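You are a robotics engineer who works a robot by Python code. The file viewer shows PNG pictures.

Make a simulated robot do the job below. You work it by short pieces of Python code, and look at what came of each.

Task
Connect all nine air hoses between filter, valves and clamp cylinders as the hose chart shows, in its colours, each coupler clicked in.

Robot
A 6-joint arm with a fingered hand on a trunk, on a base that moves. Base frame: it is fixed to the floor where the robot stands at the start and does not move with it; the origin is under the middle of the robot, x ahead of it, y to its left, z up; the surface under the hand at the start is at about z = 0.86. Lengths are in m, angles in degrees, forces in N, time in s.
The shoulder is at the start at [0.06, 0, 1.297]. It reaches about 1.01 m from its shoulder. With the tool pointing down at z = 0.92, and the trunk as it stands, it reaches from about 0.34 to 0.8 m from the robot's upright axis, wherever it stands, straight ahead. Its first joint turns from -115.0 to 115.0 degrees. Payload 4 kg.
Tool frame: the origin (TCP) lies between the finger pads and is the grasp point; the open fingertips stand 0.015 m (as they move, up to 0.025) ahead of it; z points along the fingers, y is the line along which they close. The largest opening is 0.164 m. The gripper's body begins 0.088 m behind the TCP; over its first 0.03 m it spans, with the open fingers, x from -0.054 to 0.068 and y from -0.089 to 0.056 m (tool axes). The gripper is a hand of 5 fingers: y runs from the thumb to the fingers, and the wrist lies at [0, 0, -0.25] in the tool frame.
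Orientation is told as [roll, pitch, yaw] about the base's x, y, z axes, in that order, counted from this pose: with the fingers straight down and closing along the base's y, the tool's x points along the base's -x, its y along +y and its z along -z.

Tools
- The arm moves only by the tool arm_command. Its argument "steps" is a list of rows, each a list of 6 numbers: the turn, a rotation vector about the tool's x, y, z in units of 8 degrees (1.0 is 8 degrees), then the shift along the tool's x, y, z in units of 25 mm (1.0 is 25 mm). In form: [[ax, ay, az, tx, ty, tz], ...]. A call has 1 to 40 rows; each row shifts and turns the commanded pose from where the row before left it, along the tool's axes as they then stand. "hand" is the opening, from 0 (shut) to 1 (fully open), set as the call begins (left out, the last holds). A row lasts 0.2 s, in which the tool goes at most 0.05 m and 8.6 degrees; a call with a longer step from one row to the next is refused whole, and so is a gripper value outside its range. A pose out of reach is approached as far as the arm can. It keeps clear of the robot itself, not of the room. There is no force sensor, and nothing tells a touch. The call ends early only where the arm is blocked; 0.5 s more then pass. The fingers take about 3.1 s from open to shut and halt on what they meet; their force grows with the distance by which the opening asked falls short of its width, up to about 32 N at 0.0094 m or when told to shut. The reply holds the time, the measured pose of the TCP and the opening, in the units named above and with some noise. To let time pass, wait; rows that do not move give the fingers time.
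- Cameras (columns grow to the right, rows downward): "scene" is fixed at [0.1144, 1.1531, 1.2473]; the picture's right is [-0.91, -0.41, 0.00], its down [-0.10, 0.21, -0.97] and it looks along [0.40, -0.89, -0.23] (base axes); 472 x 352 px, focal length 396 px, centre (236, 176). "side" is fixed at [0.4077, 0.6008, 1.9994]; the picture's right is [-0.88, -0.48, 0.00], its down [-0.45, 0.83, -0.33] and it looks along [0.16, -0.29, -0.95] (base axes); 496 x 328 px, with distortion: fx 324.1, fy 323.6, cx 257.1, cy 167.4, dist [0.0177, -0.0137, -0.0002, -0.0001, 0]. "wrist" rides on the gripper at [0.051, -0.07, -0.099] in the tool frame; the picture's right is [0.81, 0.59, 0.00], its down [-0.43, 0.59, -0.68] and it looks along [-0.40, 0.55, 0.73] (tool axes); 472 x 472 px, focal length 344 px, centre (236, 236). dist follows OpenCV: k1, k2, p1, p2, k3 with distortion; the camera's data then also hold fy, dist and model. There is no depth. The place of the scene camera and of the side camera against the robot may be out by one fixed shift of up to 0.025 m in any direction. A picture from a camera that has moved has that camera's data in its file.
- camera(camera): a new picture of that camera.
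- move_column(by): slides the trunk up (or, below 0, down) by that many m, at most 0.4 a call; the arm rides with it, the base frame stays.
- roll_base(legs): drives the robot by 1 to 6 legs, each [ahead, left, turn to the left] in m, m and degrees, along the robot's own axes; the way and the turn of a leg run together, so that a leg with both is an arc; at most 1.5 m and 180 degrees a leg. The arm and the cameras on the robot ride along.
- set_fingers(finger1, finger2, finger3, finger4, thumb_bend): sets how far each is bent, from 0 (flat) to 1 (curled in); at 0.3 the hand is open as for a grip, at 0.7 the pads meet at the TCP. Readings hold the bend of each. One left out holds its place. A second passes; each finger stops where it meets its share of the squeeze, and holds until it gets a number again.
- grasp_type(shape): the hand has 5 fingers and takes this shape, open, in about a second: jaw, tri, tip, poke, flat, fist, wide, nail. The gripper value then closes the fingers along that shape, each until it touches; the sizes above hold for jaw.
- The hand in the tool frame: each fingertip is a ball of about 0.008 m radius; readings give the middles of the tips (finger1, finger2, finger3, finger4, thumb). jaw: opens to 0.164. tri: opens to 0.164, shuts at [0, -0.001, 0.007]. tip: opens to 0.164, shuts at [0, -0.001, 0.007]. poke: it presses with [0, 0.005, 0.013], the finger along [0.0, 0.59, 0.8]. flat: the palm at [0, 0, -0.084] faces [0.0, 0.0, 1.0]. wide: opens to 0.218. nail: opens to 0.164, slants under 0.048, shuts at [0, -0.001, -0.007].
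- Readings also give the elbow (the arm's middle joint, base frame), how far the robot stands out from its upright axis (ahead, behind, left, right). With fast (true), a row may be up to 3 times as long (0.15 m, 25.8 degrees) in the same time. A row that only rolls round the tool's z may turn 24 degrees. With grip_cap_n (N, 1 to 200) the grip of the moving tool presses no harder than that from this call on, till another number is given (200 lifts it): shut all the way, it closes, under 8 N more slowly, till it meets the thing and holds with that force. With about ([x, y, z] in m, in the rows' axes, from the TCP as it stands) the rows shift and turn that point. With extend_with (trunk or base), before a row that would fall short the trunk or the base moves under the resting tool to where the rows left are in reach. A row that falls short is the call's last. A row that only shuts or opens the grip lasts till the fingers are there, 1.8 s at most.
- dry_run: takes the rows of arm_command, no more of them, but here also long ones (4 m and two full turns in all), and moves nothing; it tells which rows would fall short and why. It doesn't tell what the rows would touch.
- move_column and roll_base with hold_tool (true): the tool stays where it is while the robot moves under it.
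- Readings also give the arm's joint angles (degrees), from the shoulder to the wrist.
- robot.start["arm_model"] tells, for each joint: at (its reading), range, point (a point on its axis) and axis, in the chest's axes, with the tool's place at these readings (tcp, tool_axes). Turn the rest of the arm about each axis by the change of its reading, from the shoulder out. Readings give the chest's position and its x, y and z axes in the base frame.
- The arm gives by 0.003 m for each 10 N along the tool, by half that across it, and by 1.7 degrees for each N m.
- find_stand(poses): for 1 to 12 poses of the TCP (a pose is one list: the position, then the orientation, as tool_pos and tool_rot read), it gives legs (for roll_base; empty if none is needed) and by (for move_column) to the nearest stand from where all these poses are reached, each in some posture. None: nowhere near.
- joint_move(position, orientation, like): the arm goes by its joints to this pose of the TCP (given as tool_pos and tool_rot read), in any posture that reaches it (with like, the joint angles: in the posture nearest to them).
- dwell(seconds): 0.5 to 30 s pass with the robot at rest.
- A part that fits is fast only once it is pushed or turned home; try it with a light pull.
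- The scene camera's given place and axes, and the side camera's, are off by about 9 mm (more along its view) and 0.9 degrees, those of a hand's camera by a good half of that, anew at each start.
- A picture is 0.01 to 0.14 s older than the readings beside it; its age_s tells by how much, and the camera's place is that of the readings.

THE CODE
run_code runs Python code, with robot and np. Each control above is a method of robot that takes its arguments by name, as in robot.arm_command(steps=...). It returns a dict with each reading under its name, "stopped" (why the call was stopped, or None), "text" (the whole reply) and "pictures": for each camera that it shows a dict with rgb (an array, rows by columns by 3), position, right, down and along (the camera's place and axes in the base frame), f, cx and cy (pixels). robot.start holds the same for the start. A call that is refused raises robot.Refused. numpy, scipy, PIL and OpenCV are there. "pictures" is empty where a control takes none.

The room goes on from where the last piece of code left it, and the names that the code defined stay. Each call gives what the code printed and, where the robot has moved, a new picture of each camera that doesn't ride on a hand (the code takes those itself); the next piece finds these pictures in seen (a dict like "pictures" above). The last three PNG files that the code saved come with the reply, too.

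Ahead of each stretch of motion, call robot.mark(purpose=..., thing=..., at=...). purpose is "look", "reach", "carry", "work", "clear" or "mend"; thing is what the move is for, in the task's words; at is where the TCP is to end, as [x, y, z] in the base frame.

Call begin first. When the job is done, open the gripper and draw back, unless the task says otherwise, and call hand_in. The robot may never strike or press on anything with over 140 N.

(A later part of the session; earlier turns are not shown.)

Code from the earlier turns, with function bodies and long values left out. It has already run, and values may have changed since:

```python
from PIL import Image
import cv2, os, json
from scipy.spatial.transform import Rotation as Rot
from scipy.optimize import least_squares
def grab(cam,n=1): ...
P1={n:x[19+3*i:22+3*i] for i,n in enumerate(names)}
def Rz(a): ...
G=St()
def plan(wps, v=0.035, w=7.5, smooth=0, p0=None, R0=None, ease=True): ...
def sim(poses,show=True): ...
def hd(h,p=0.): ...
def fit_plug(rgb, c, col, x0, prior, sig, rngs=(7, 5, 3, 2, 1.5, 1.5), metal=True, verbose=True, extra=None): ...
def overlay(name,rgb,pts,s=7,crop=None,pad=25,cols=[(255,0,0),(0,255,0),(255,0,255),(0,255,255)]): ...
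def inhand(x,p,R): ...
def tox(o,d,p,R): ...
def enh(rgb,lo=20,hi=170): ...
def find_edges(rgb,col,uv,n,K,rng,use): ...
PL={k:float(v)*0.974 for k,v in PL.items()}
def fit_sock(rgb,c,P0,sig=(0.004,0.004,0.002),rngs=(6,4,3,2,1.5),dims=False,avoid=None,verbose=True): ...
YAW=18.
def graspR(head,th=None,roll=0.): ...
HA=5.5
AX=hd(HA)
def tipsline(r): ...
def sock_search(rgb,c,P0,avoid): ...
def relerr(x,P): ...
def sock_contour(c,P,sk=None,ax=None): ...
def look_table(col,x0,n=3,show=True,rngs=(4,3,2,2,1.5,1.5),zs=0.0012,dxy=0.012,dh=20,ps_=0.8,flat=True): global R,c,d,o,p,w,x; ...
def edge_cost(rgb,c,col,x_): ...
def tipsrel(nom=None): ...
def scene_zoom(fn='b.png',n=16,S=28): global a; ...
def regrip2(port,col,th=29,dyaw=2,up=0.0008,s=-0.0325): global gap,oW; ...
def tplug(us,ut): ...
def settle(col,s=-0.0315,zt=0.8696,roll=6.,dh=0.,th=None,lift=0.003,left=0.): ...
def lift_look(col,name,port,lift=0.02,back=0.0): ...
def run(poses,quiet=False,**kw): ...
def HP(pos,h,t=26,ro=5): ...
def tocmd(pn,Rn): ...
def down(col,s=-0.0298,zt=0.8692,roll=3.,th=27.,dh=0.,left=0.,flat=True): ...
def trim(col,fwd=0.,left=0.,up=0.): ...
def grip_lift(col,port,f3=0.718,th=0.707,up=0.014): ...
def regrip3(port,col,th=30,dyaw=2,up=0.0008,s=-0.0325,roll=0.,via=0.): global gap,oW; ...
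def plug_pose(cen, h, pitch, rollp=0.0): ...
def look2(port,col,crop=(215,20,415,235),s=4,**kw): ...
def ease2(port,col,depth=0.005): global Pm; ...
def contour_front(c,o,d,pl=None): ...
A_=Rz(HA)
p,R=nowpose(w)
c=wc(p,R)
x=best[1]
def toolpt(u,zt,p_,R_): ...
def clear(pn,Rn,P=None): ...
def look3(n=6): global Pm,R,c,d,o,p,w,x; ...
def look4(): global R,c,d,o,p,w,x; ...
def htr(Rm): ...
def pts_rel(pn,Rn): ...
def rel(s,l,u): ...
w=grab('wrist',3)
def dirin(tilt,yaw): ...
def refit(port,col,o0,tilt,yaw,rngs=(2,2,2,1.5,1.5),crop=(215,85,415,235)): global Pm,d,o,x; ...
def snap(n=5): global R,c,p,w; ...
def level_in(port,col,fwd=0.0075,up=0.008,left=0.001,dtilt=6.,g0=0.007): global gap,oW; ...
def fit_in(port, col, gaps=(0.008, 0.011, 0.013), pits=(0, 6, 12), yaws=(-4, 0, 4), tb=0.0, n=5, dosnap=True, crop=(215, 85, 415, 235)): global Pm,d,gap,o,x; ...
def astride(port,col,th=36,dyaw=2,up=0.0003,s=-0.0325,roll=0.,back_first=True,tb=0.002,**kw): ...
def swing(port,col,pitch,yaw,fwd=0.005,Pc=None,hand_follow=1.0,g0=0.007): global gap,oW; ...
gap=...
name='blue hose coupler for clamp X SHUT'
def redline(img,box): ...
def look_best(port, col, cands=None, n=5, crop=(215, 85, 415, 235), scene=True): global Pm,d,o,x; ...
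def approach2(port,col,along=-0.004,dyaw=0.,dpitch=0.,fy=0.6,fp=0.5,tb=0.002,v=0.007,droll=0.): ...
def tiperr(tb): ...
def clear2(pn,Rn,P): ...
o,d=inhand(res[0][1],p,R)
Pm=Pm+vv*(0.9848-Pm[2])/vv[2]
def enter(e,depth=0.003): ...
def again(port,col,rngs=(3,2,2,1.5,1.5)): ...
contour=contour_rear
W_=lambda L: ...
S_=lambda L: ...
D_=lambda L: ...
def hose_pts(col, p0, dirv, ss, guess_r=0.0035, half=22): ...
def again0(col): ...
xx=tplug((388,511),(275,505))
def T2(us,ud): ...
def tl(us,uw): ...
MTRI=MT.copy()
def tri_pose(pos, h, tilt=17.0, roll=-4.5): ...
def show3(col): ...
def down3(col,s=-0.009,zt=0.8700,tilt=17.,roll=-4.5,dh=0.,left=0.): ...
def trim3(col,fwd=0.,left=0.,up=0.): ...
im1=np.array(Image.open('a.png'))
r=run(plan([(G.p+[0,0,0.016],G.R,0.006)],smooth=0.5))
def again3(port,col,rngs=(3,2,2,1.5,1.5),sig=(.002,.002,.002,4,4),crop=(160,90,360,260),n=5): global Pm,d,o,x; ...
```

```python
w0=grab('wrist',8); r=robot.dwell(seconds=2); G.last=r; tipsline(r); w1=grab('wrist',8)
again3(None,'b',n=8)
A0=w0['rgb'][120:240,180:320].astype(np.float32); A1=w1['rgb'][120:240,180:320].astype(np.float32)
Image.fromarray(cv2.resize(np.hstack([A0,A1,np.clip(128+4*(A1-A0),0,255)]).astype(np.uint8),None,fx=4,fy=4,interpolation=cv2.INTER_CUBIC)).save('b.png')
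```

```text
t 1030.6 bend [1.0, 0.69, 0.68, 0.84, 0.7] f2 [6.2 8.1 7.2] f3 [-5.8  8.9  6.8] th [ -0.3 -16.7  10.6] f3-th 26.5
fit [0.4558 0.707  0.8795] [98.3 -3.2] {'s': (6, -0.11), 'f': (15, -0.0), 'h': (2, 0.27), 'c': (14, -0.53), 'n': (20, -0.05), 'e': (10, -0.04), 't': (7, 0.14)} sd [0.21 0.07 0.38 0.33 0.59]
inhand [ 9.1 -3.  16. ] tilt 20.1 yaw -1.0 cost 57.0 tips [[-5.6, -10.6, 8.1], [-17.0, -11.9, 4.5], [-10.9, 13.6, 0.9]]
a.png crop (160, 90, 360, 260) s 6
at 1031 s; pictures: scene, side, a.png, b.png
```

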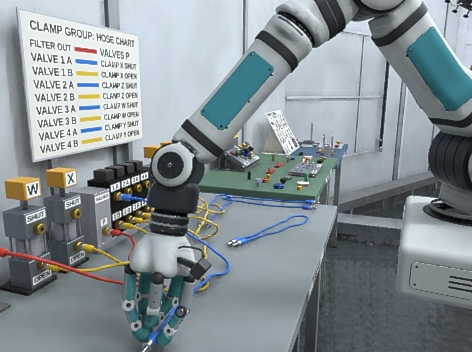

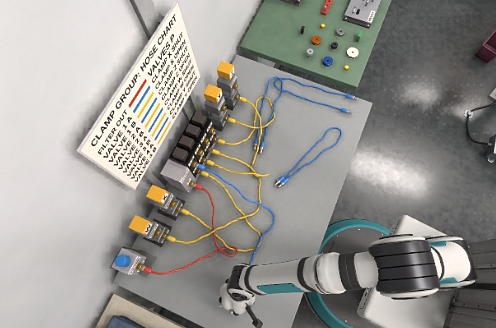

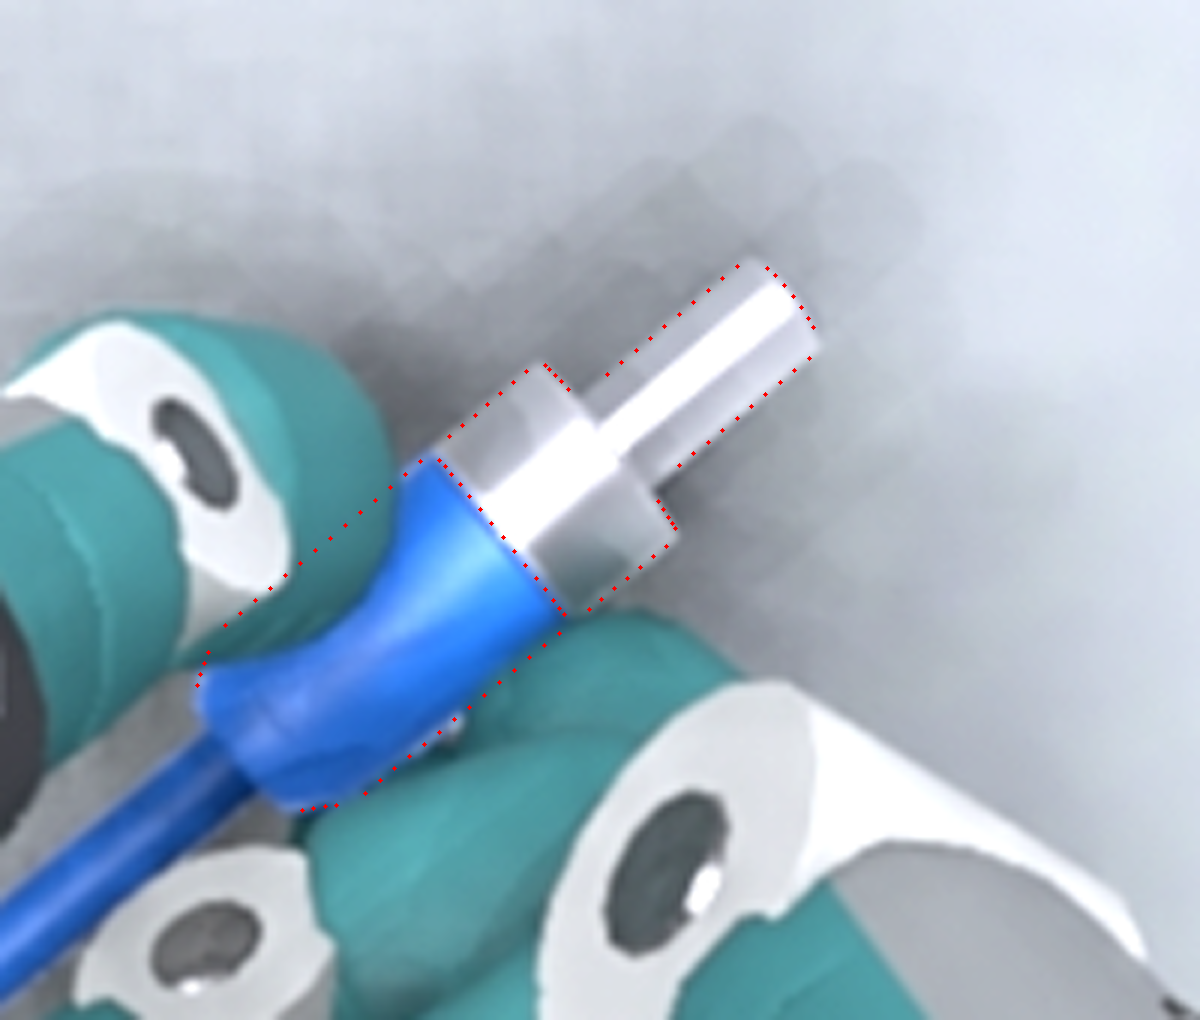

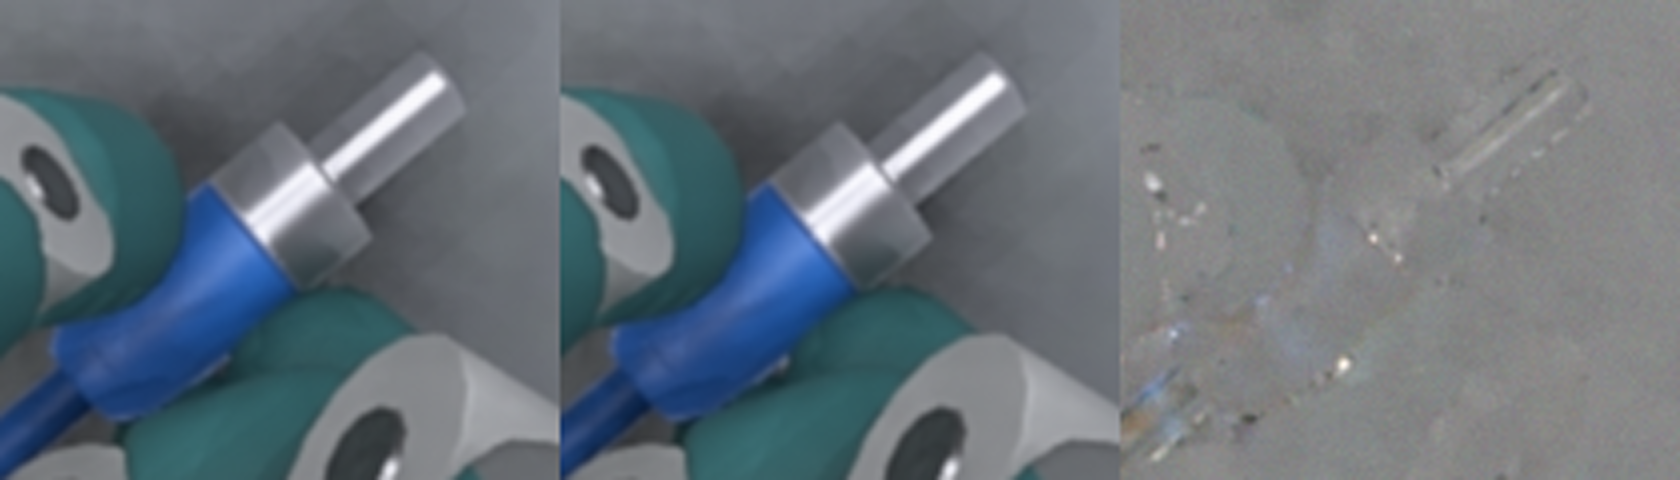

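```python
wps=[plug_pose([0.468,0.705,0.92],96,0),plug_pose([0.505,0.695,0.975],84,0,2),plug_pose([0.535,0.685,0.99],72,0,4)]
ps=plan(wps,v=0.02,w=4.5,smooth=1.5); sim(ps); r=run(ps); tipsline(r); again3(None,'b')
```

```text
rows 10 min [-34.  26.   0.  98.  21.  33.   3.] max [-28.  32.   0. 106.  28.  42.  32.] end [-28.  27.   0.  98.  21.  42.  32.] err 0.0 maxstep 4.8
t 1032.9 stopped None pos [0.5377, 0.6695, 1.0004] err mm [ 4.  -1.2 -1.6] deg [-0.1 -0.  -0. ] q [-28.2, 27.0, 0.0, 97.5, 20.5, 42.4, 31.6]
t 1032.9 bend [1.0, 0.69, 0.68, 0.84, 0.7] f2 [6.2 8.1 7.2] f3 [-5.8  8.9  6.8] th [ -0.3 -16.7  10.6] f3-th 26.5
fit [0.5395 0.6843 0.9871] [72.5  2.8] {'s': (7, -0.05), 'f': (14, 0.0), 'h': (6, -0.21), 'c': (14, 0.03), 'n': (17, -0.08), 'e': (10, -0.01), 't': (6, 0.3)} sd [0.2  0.08 0.39 0.38 0.69]
inhand [ 8.7 -2.1 17.3] tilt 17.3 yaw -0.4 cost 56.0 tips [[-5.3, -10.2, 9.0], [-16.9, -11.1, 5.8], [-10.7, 14.5, 3.7]]
a.png crop (160, 90, 360, 260) s 6
at 1033 s; pictures: scene, side, a.png
```

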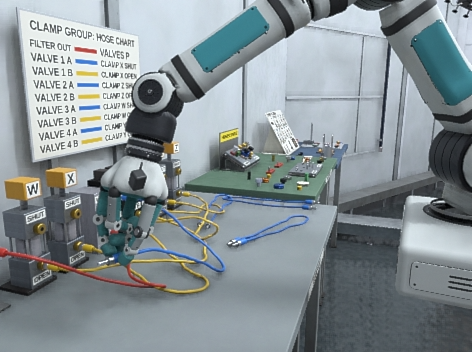

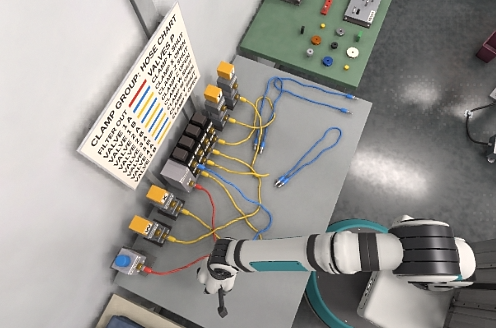

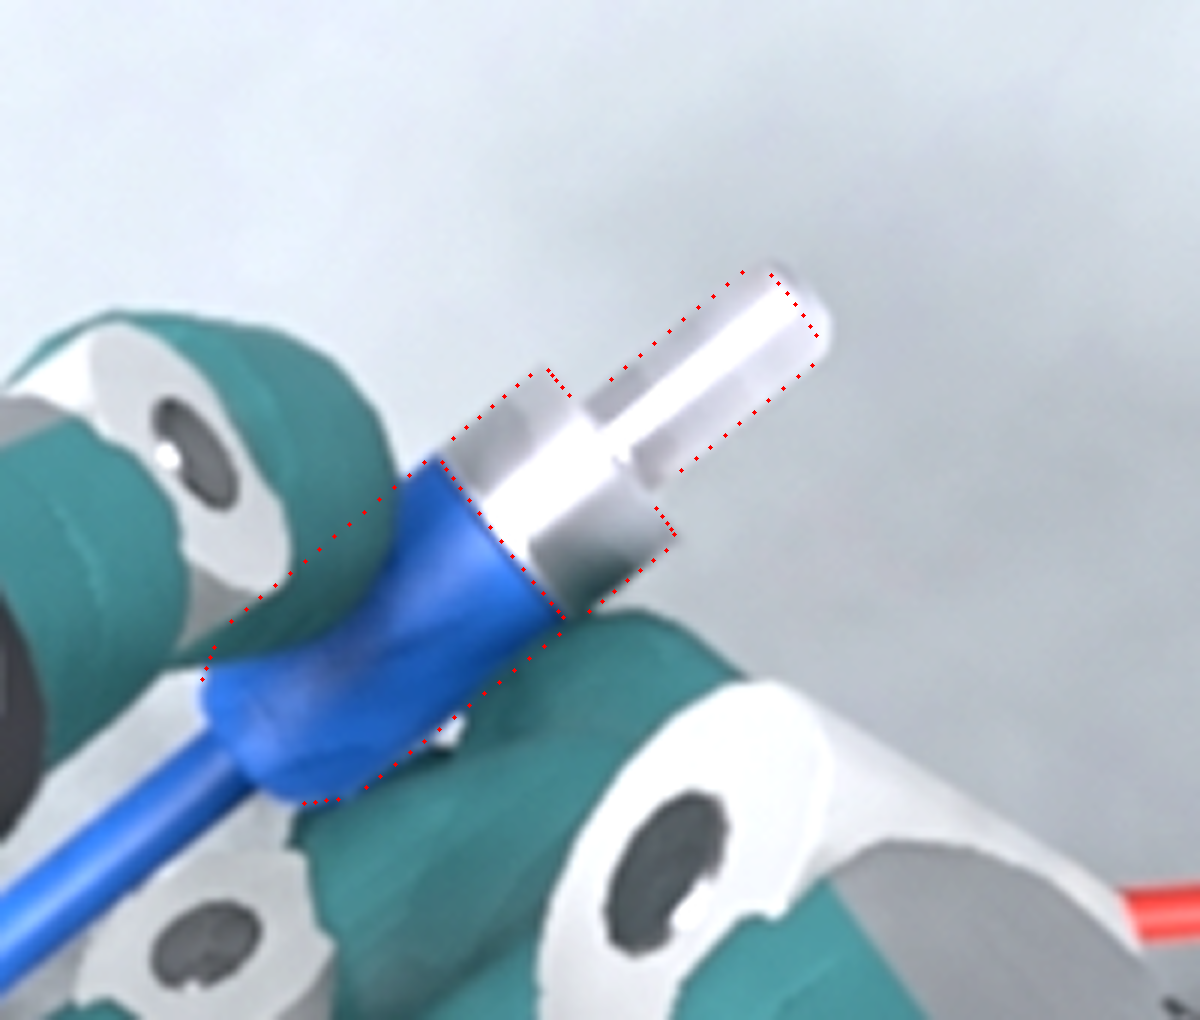

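```python
o=np.array([0.0091,-0.0028,0.0160]); d=Rz(0.7)@np.array([np.cos(np.radians(18.3)),0,np.sin(np.radians(18.3))]); x=tox(o,d,p,R)
off=p-G.p; PX=P1['XS']
wps=[plug_pose([0.61,0.635,0.998],46,0),plug_pose([0.685,0.555,0.995],17,0),plug_pose(PX-AX*0.052-off+[0,0,0.003],HA,0),plug_pose(PX-AX*0.036-off,HA,0)+(0.009,)]
ps=plan(wps,v=0.02,w=4.5,smooth=1.5); sim(ps); print(htr(ps[-1][1]@Rz(-YAW))); clear2(*ps[-1],PX); r=run(ps); tipsline(r); again3('XS','b',crop=(180,80,380,250)); scene_zoom(); e=tiperr(0.0)
```

```text
rows 19 min [-28.  27.   0.  75.  -5.  42.  33.] max [-17.  41.   0.  98.  20.  46. 104.] end [-17.  41.   0.  75.  -5.  46. 104.] err 0.0 maxstep 5.0
[ 6.16460387 18.29808298 -0.27515813]
   f1 base [-41.  13. 111.]   f2 base [-55. -40. 107.]   f2 pip [-31. -52.  63.]   cam [-37.  69. 124.]   mid [-54.  -1.   6.]
t 1037.0 stopped None pos [0.72, 0.5209, 0.9963] err mm [ 3.  -1.5 -2.1] deg [-0.3 -0.1 -0.2] q [-16.9, 41.2, 0.0, 74.7, -5.4, 46.2, 104.0]
t 1037.0 bend [1.0, 0.69, 0.68, 0.84, 0.7] f2 [6.2 8.1 7.2] f3 [-5.8  8.9  6.8] th [ -0.3 -16.7  10.6] f3-th 26.5
fit [0.734  0.5261 0.984 ] [6.4 2.8] {'s': (9, -0.03), 'f': (14, 0.09), 'h': (5, -0.16), 'c': (14, 0.2), 'n': (18, 0.15), 'e': (10, -0.02), 't': (7, -0.08)} sd [0.06 0.15 0.29 0.32 0.52]
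inhand [ 9.3 -2.8 16.1] tilt 15.7 yaw 0.3 cost 55.6 tips [[-5.5, -10.8, 7.8], [-17.1, -11.6, 5.0], [-10.7, 14.0, 2.6]]
sock [0.7702 0.5288 0.9836] d [ 0.1 -0.5 -0.8] {'o': (12, -0.08), 'r': (8, 0.17), 'd': (13, -0.08)} sd [0.1  0.13 0.26]
tip-sock along,left,up mm [-12.4   1.1   1.5] yaw 0.9 pitch 2.8
vs map [ 0.5 -0.8 -0.8]
a.png crop (180, 80, 380, 250) s 6
tip err with tb [-11.9   1.1   1.6]
at 1037 s; pictures: scene, side, a.png, b.png
```

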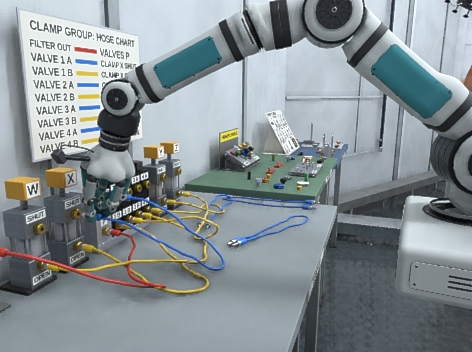

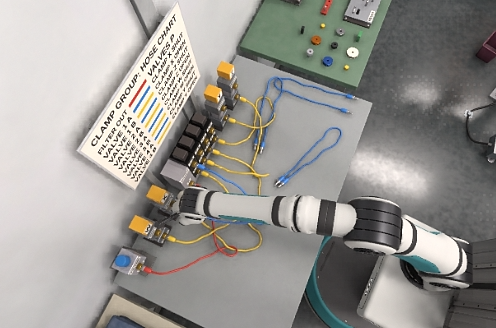

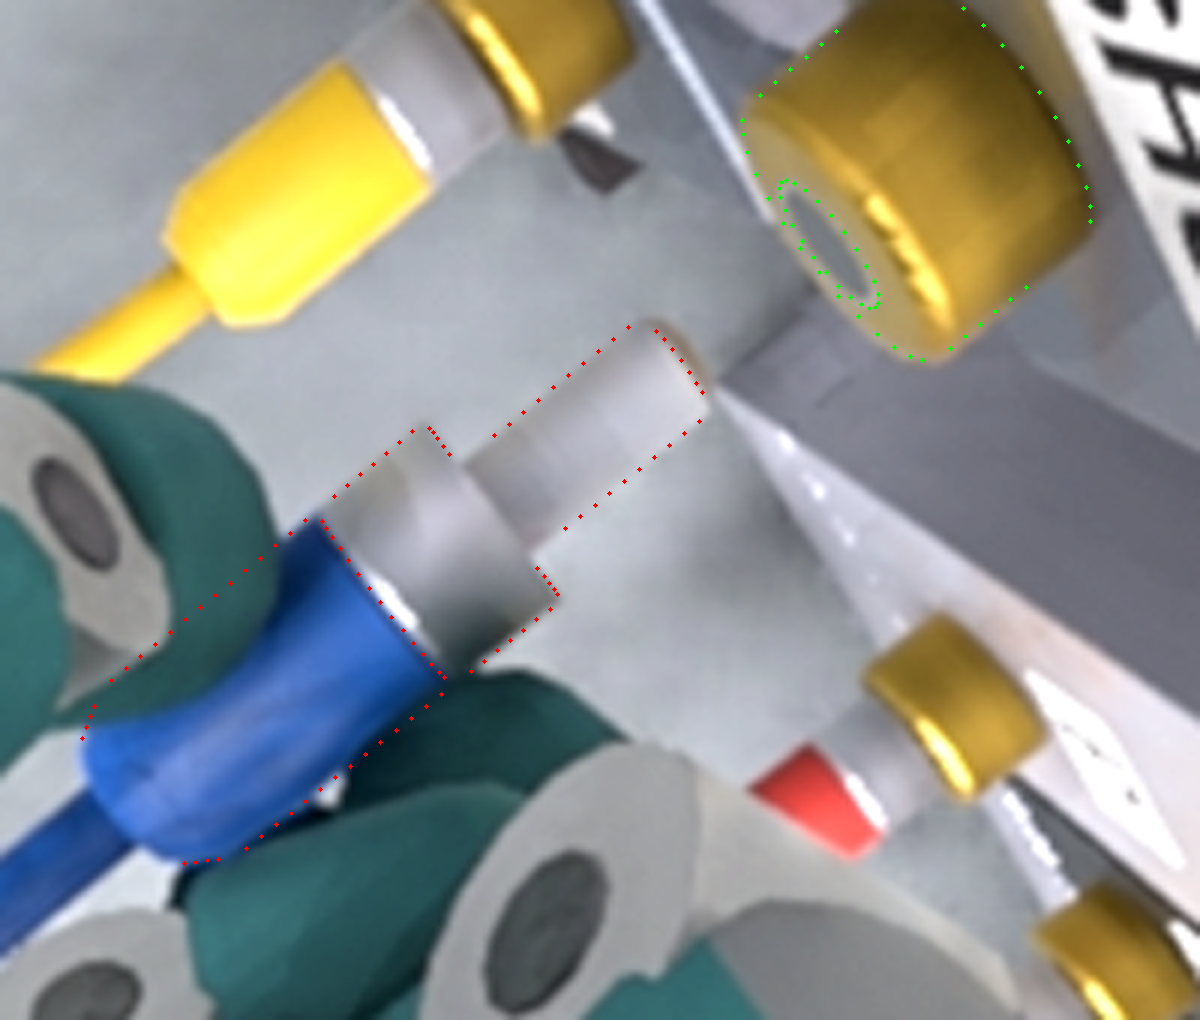

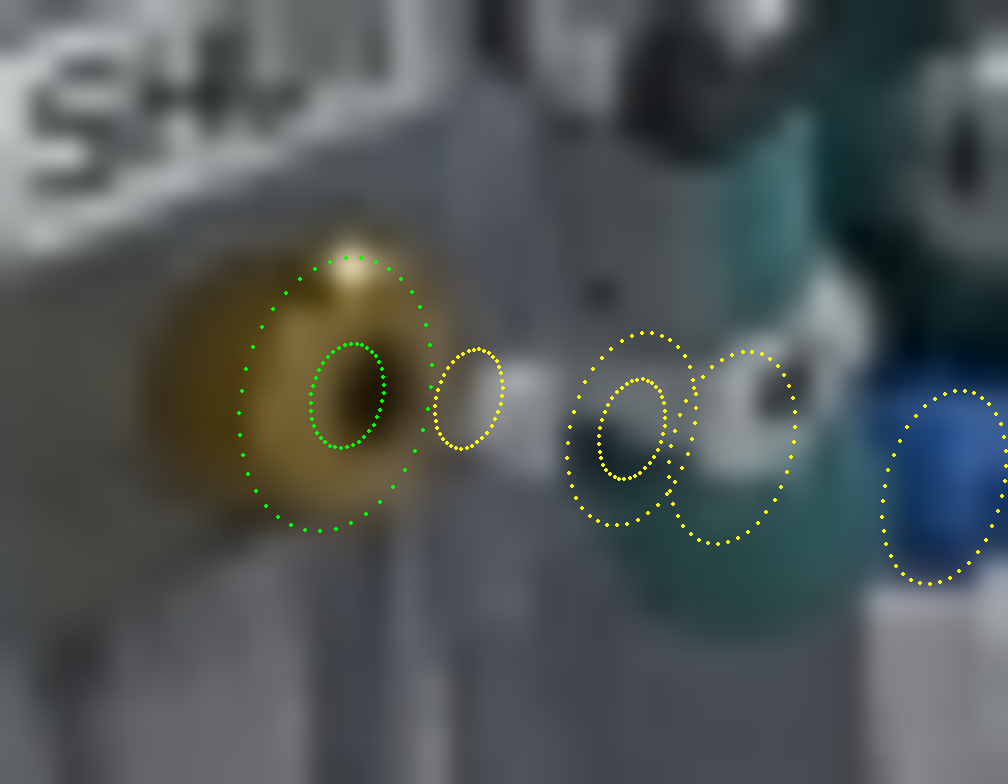

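```python
def near3(port,col,along=-0.003,e=None,dyaw=0.,dpitch=0.,v=0.005):
    # turn about the nipple's tip and shift it onto the socket's axis
    q=x[:3]+0.0245*hd(*x[3:]); e=A_.T@(q-Pm) if e is None else np.array(e); lf=np.cross([0,0,1.],AX)
    dR=Rz(dyaw)@Rot.from_rotvec(-lf*np.radians(dpitch)).as_matrix()
    pn=G.p+(dR-np.eye(3))@(p-q)+A_@(np.array([along,0,0])-e)
    r=run(plan([(pn,dR@G.R)],v=v,w=3,smooth=0.6)); tipsline(r); again3(port,col,crop=(180,80,380,250)); scene_zoom(); return tiperr(0.)
e=near3('XS','b',e=[-0.012,0.0008,0.0011],dyaw=-0.6,dpitch=-1.5)
```

```text
t 1037.9 stopped None pos [0.7298, 0.5231, 0.9967] err mm [ 3.5  0.2 -1.6] deg [ 0.2 -0.4  0. ] q [-16.6, 43.6, 0.0, 70.3, -4.5, 49.3, 103.6]
t 1037.9 bend [1.0, 0.69, 0.68, 0.84, 0.7] f2 [6.2 8.1 7.2] f3 [-5.8  8.9  6.8] th [ -0.3 -16.7  10.6] f3-th 26.5
fit [0.7425 0.5275 0.9841] [5.8 1.8] {'s': (7, 0.13), 'f': (14, -0.0), 'h': (5, -0.04), 'c': (14, 0.28), 'n': (20, 0.05), 'e': (10, 0.04), 't': (7, -0.18)} sd [0.04 0.16 0.29 0.23 0.34]
inhand [ 9.4 -2.8 15.9] tilt 15.5 yaw 0.3 cost 56.1 tips [[-5.4, -10.9, 7.6], [-17.1, -11.7, 4.8], [-10.7, 13.9, 2.6]]
sock [0.7693 0.5287 0.9836] d [-0.2 -0.1 -0.8] {'o': (12, -0.07), 'r': (6, 0.58), 'd': (0, None)} sd [0.12 0.18 0.36]
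tip-sock along,left,up mm [-2.8  1.5  1.2] yaw 0.3 pitch 1.8
vs map [-0.5 -0.9 -0.8]
a.png crop (180, 80, 380, 250) s 6
tip err with tb [-2.2  1.5  1.2]
at 1038 s; pictures: scene, side, a.png, b.png
```

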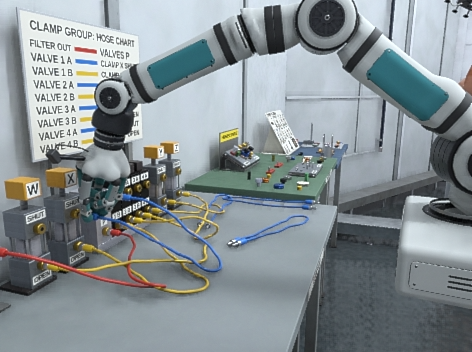

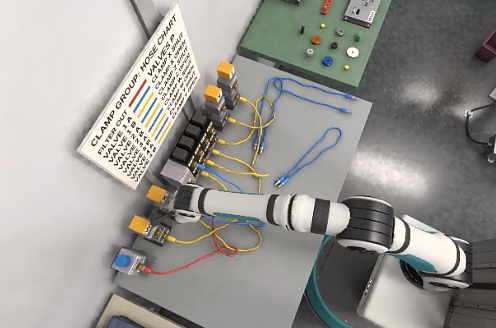

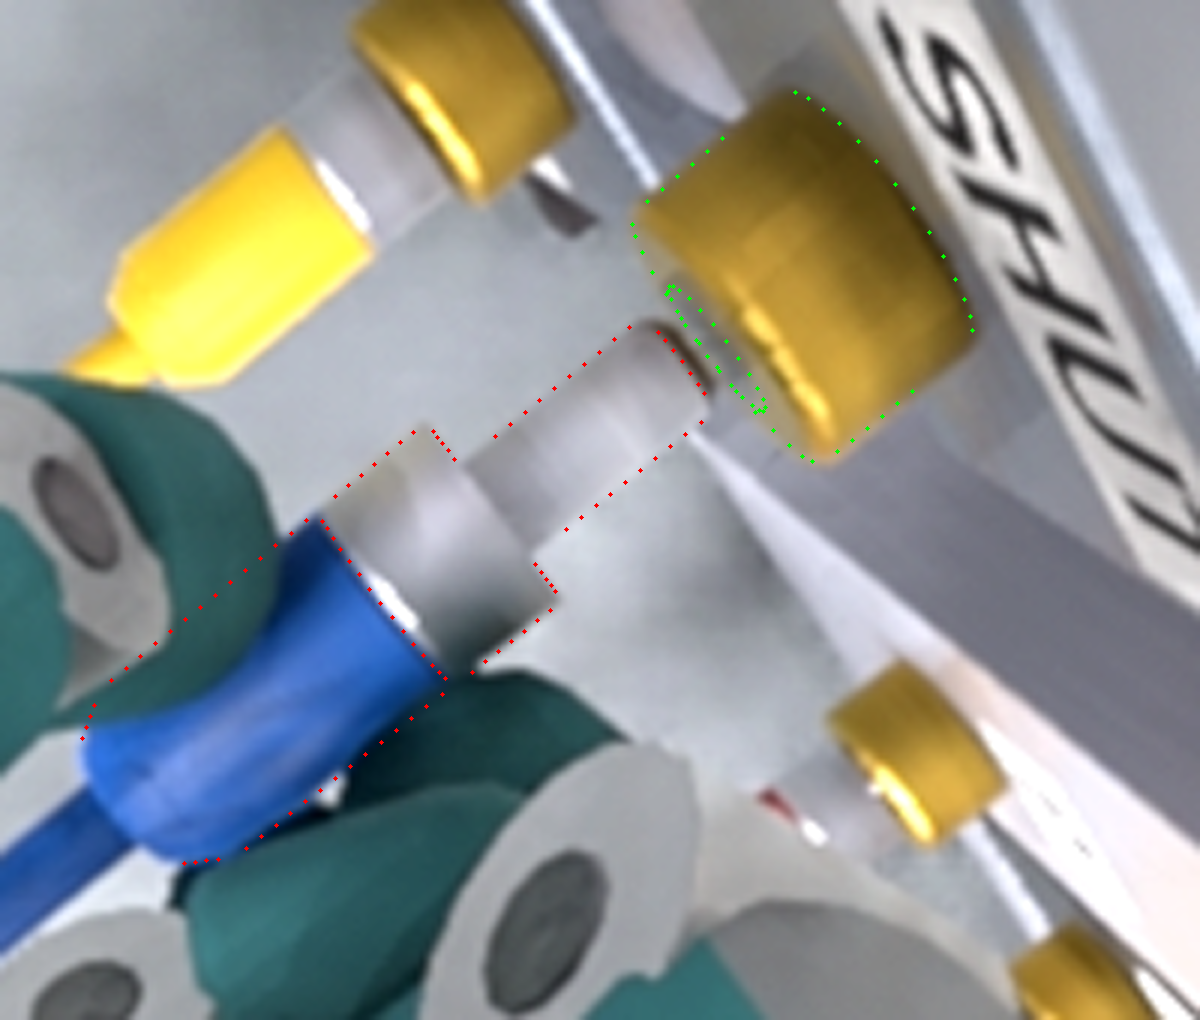

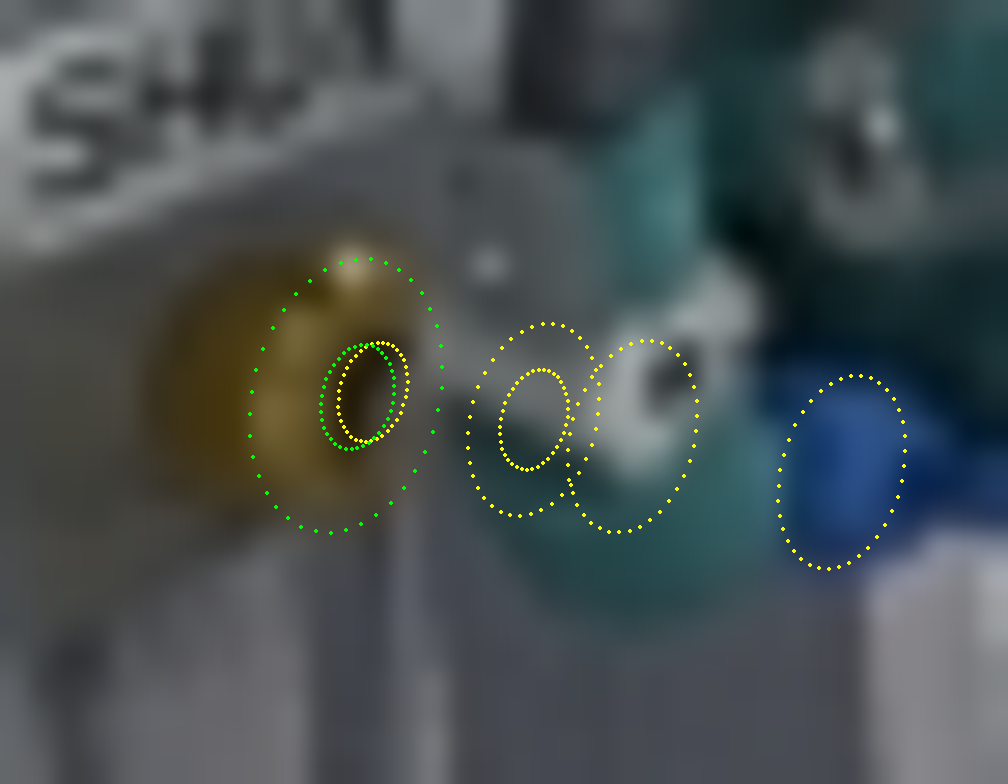

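```python
enter(np.array([-0.0022,0.0010,0.0005]),0.005)
def in3(port,col,crop=(170,80,370,250),n=5):
    # held coupler with its nipple in the mouth: fit sleeve and collar, then the socket
    global x,o,d,Pm,gap
    snap(n); x0=tox(o,d,p,R); uv,_,K=contour(c,x0[:3],hd(*x0[3:])); av=uv[np.isin(K,list('cfe'))]
    P0_=sock_search(w['rgb'],c,P1[port],av); Pm=fit_sock(w['rgb'],c,P0_,rngs=(3,2,2,1.5),avoid=av,sig=(0.003,0.003,0.0008),verbose=False)
    sc=np.array([1e-3,1e-3,1e-3,1,1]); y=x0.copy()
    for rng in (5,4,3,2,1.5):
        uv,n_,K=contour(c,y[:3],hd(*y[3:])); pts,W=find_edges(w['rgb'],col,uv,n_,K,rng,'sfh' if rng>3 else 'sfhc')
        def f(z):
            z=z*sc; u,nn,_=contour(c,z[:3],hd(*z[3:])); e=((u-pts)*nn).sum(1)*W/0.4; e=e/np.sqrt(np.sqrt(1+(e/2)**2))
            return np.r_[e,A_.T@(z[:3]-x0[:3])/[0.004,0.001,0.0007],(z[3:]-x0[3:])/2]
        y=least_squares(f,y/sc).x*sc
    x=y; o,d=inhand(x,p,R); gap=(Pm-x[:3])@AX-PL['s_col']; dd=hd(*x[3:]); q=x[:3]+dd*((Pm-x[:3])@AX/(dd@AX))
    print('IN',port,'gap %.1f yaw %.1f pitch %.1f'%(gap*1e3,x[3]-HA,x[4]),'axis at mouth',(A_.T@(q-Pm)*1e3).round(1)[1:],'inhand',(o*1e3).round(1),'tilt %.1f yaw %.1f'%(np.degrees(np.arcsin(d[2])),-np.degrees(np.arctan2(d[1],d[0]))),'tips',tipsrel().round(1).tolist())
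    print('sock in tool',(R.T@(Pm-p)*1e3).round(1),'lag',(A_.T@(G.p-p)*1e3).round(1),'hand',htr(R@Rz(-YAW)).round(1),'cmd',htr(G.R@Rz(-YAW)).round(1))
    uv,_,K=contour(c,x[:3],hd(*x[3:]))
    overlay('a.png',enh(w['rgb'],5,max(140,np.percentile(w['rgb'][80:240,180:400],97))),[uv[~np.isin(K,list('nt'))],sock_contour(c,Pm)[0][:26]],s=6,crop=crop)
in3('XS','b')
```

```text
t 1039.2 stopped None pos [0.7363, 0.5204, 0.9963] err mm [ 2.8 -2.2 -1.5] deg [ 0.1 -0.2 -0.1] q [-16.3, 44.9, 0.0, 68.3, -4.3, 50.1, 103.1]
t 1039.2 bend [1.0, 0.69, 0.68, 0.84, 0.7] f2 [6.3 6.8 6.6] f3 [-5.8  8.9  6.8] th [ -0.3 -16.7  10.6] f3-th 26.5
IN XS gap 12.1 yaw 1.7 pitch 3.1 axis at mouth [0.2 0. ] inhand [ 8.4 -2.7 16.6] tilt 14.0 yaw 1.7 tips [[-4.7, -9.4, 9.2], [-16.5, -11.1, 6.1], [-9.5, 14.3, 3.7]]
sock in tool [28.9 -3.2 21.7] lag [-2.6  1.9  2.2] hand [ 5.5 17.1 -0.1] cmd [ 5.6 16.8 -0.3]
a.png crop (170, 80, 370, 250) s 6
at 1039 s; pictures: scene, side, a.png
```

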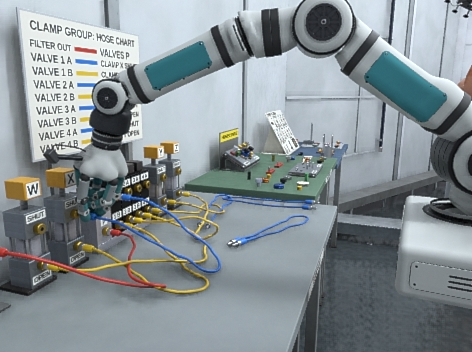

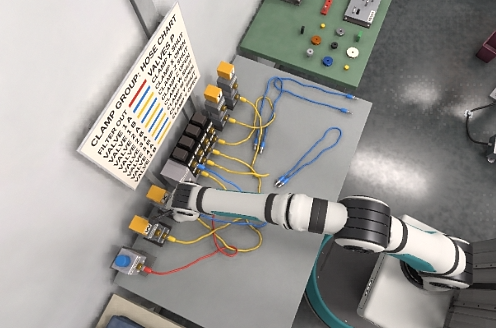

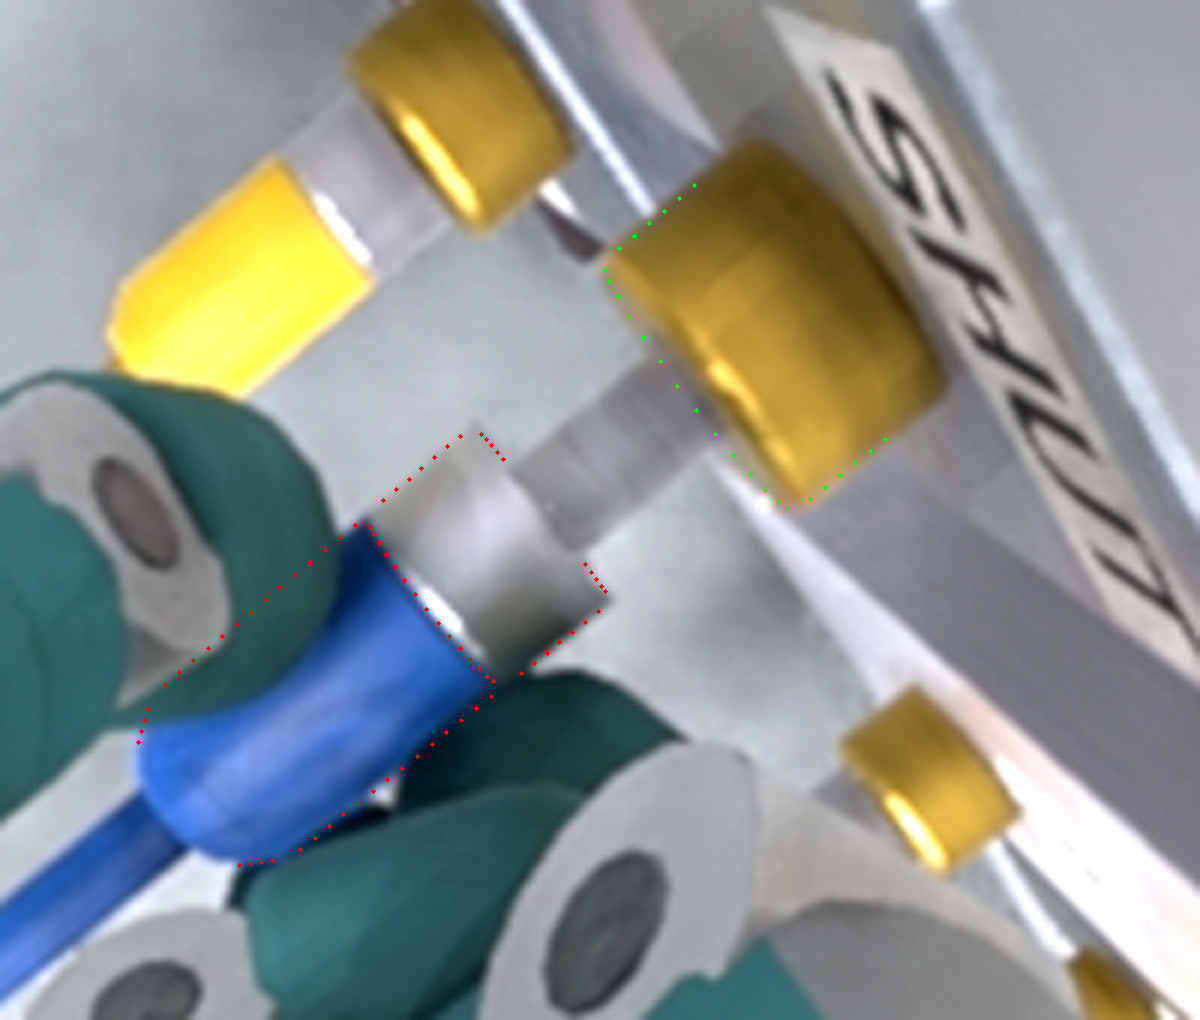

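```python
def push3(port,col,fwd,left=0.,up=0.,dtilt=0.,dyaw=0.,v=0.003):
    lf=np.cross([0,0,1.],AX); dR=Rz(dyaw)@Rot.from_rotvec(-lf*np.radians(dtilt)).as_matrix(); q=G.p+G.R@MTRI
    pn=q+dR@(G.p-q)+A_@np.array([fwd,left,up])
    r=run(plan([(pn,dR@G.R)],v=v,w=3,smooth=0.3)); tipsline(r); in3(port,col)
push3('XS','b',0.005,left=0.0007,up=0.0008,dtilt=-0.5)
```

```text
t 1040.1 stopped None pos [0.7402, 0.5231, 0.9989] err mm [ 1.7 -0.7  0.3] deg [ 0.  -0.4  0. ] q [-16.4, 45.9, 0.0, 66.1, -4.2, 51.5, 102.9]
t 1040.1 bend [1.0, 0.69, 0.69, 0.84, 0.7] f2 [6.3 6.8 6.6] f3 [-7.1  7.9  7.1] th [  1.2 -15.5   9.3] f3-th 24.9
IN XS gap 11.4 yaw -1.7 pitch 5.3 axis at mouth [0.6 2.9] inhand [ 4.  -2.8 15.8] tilt 11.5 yaw -1.9 tips [[0.8, -9.6, 9.4], [-12.2, -11.1, 6.3], [-4.4, 12.6, 5.8]]
sock in tool [23.3 -1.6 22.6] lag [-1.6  0.4  0. ] hand [ 5.6 16.8 -0.2] cmd [ 5.6 16.3 -0.3]
a.png crop (170, 80, 370, 250) s 6
at 1040 s; pictures: scene, side, a.png
```

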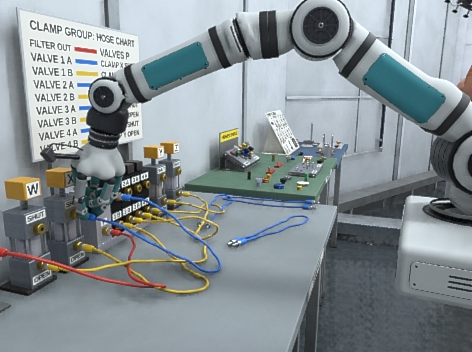

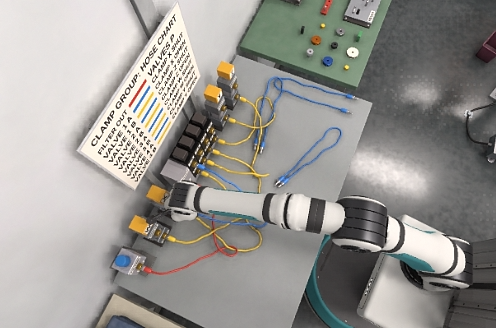

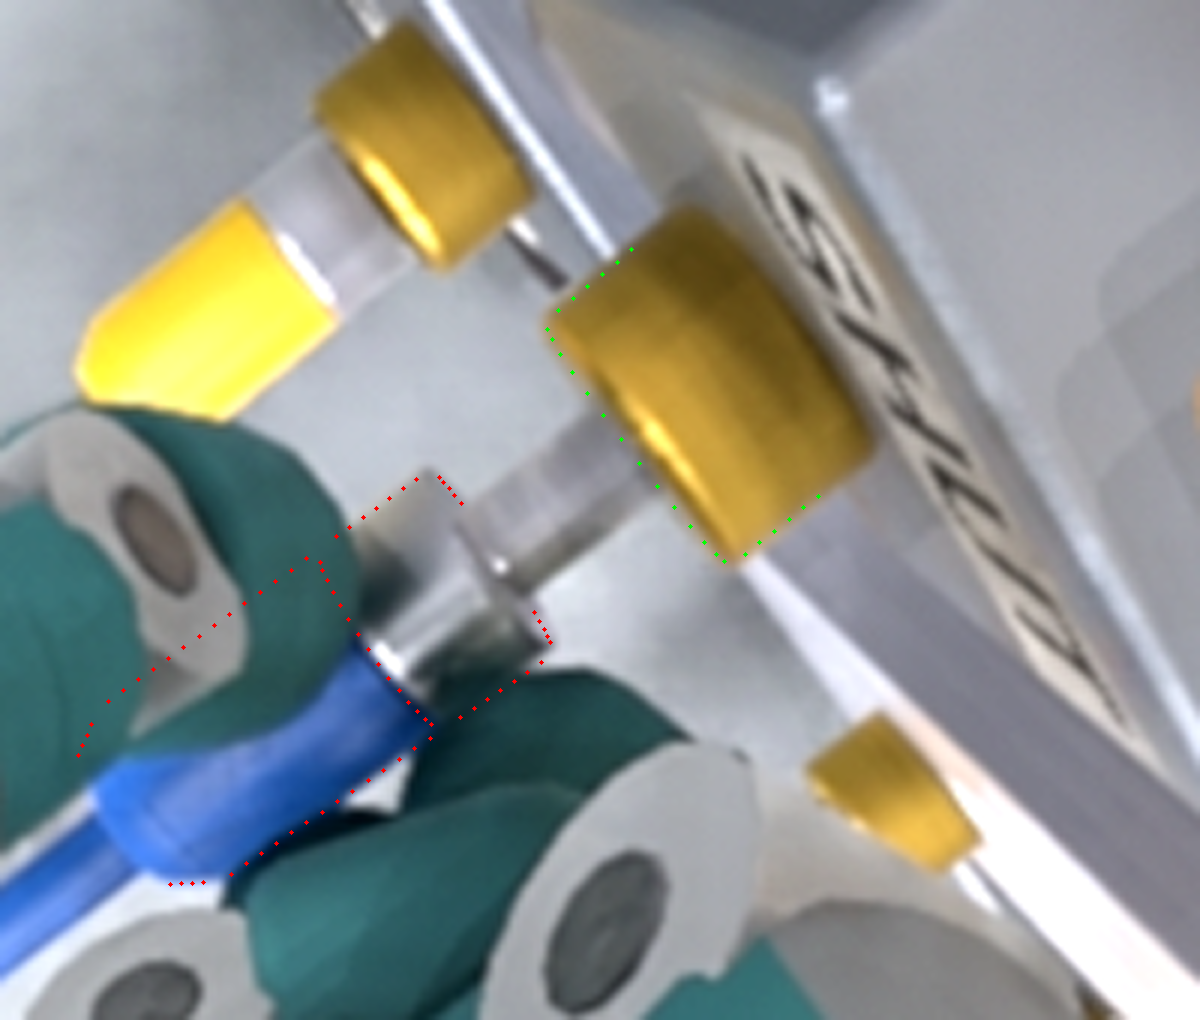

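```python
contour=contour_front
fit_in('XS','b',gaps=(0.0115,),pits=(2,6,10,14),yaws=(-4,-1,2),tb=0.0,n=10,crop=(170,90,340,240)); print(tipsrel().round(1).tolist())
scene_zoom()
```

```text
IN XS gap 11.3 yaw 1.1 pitch 7.8 cost 60.4 inhand [ 3.1 -1.2 18.7]
f2 s 1.1 left -7.4 up 12.8 (14.8); f3 s -12.1 left -8.4 up 10.3 (13.3); th s -3.2 left 14.8 up 8.2 (16.9); 
a.png crop (170, 90, 340, 240) s 5
[[1.1, -7.9, 12.5], [-12.1, -8.8, 9.9], [-3.2, 14.4, 8.9]]
at 1040 s; pictures: a.png, b.png
```

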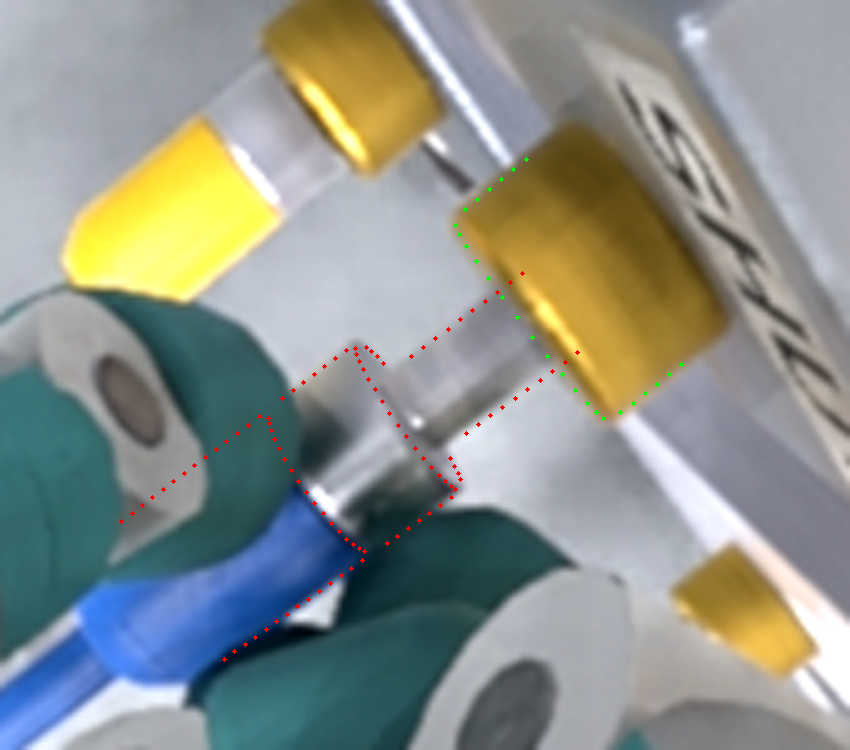

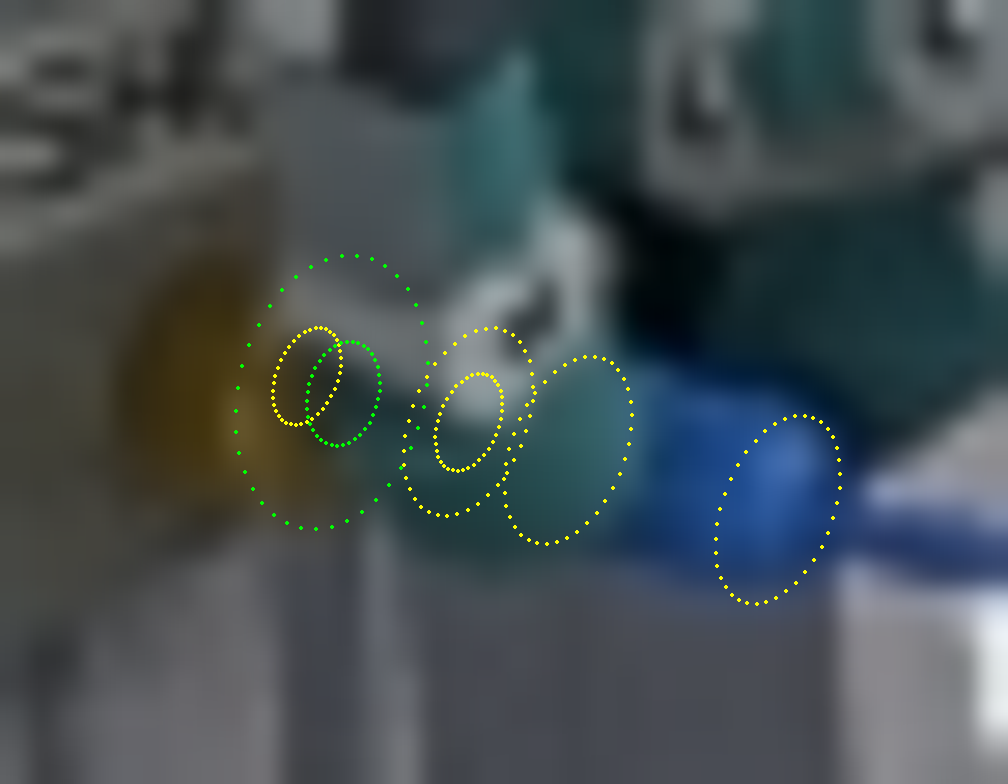

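```python
r=robot.set_fingers(finger2=0.61,finger3=0.655,thumb_bend=0.655); G.last=r; tipsline(r)
fit_in('XS','b',gaps=(0.0115,),pits=(2,6,10,14),yaws=(-4,-1,2),tb=0.0,n=8,crop=(170,90,340,240)); print(tipsrel().round(1).tolist())
scene_zoom()
```

```text
t 1041.4 bend [1.0, 0.61, 0.65, 0.84, 0.65] f2 [14.5 20.8  5.9] f3 [-10.8  15.3   7.7] th [  0.  -17.9   5.9] f3-th 35.0
IN XS gap 11.4 yaw 2.7 pitch 8.6 cost 45.6 inhand [ 2.6 -1.  18.3]
f2 s 9.1 left -21.5 up 15.0 (26.2); f3 s -15.5 left -15.2 up 9.3 (17.8); th s -3.6 left 17.6 up 11.1 (20.8); 
a.png crop (170, 90, 340, 240) s 5
[[9.1, -22.1, 14.2], [-15.5, -15.5, 8.7], [-3.6, 17.2, 11.7]]
at 1041 s; pictures: scene, side, a.png, b.png
```

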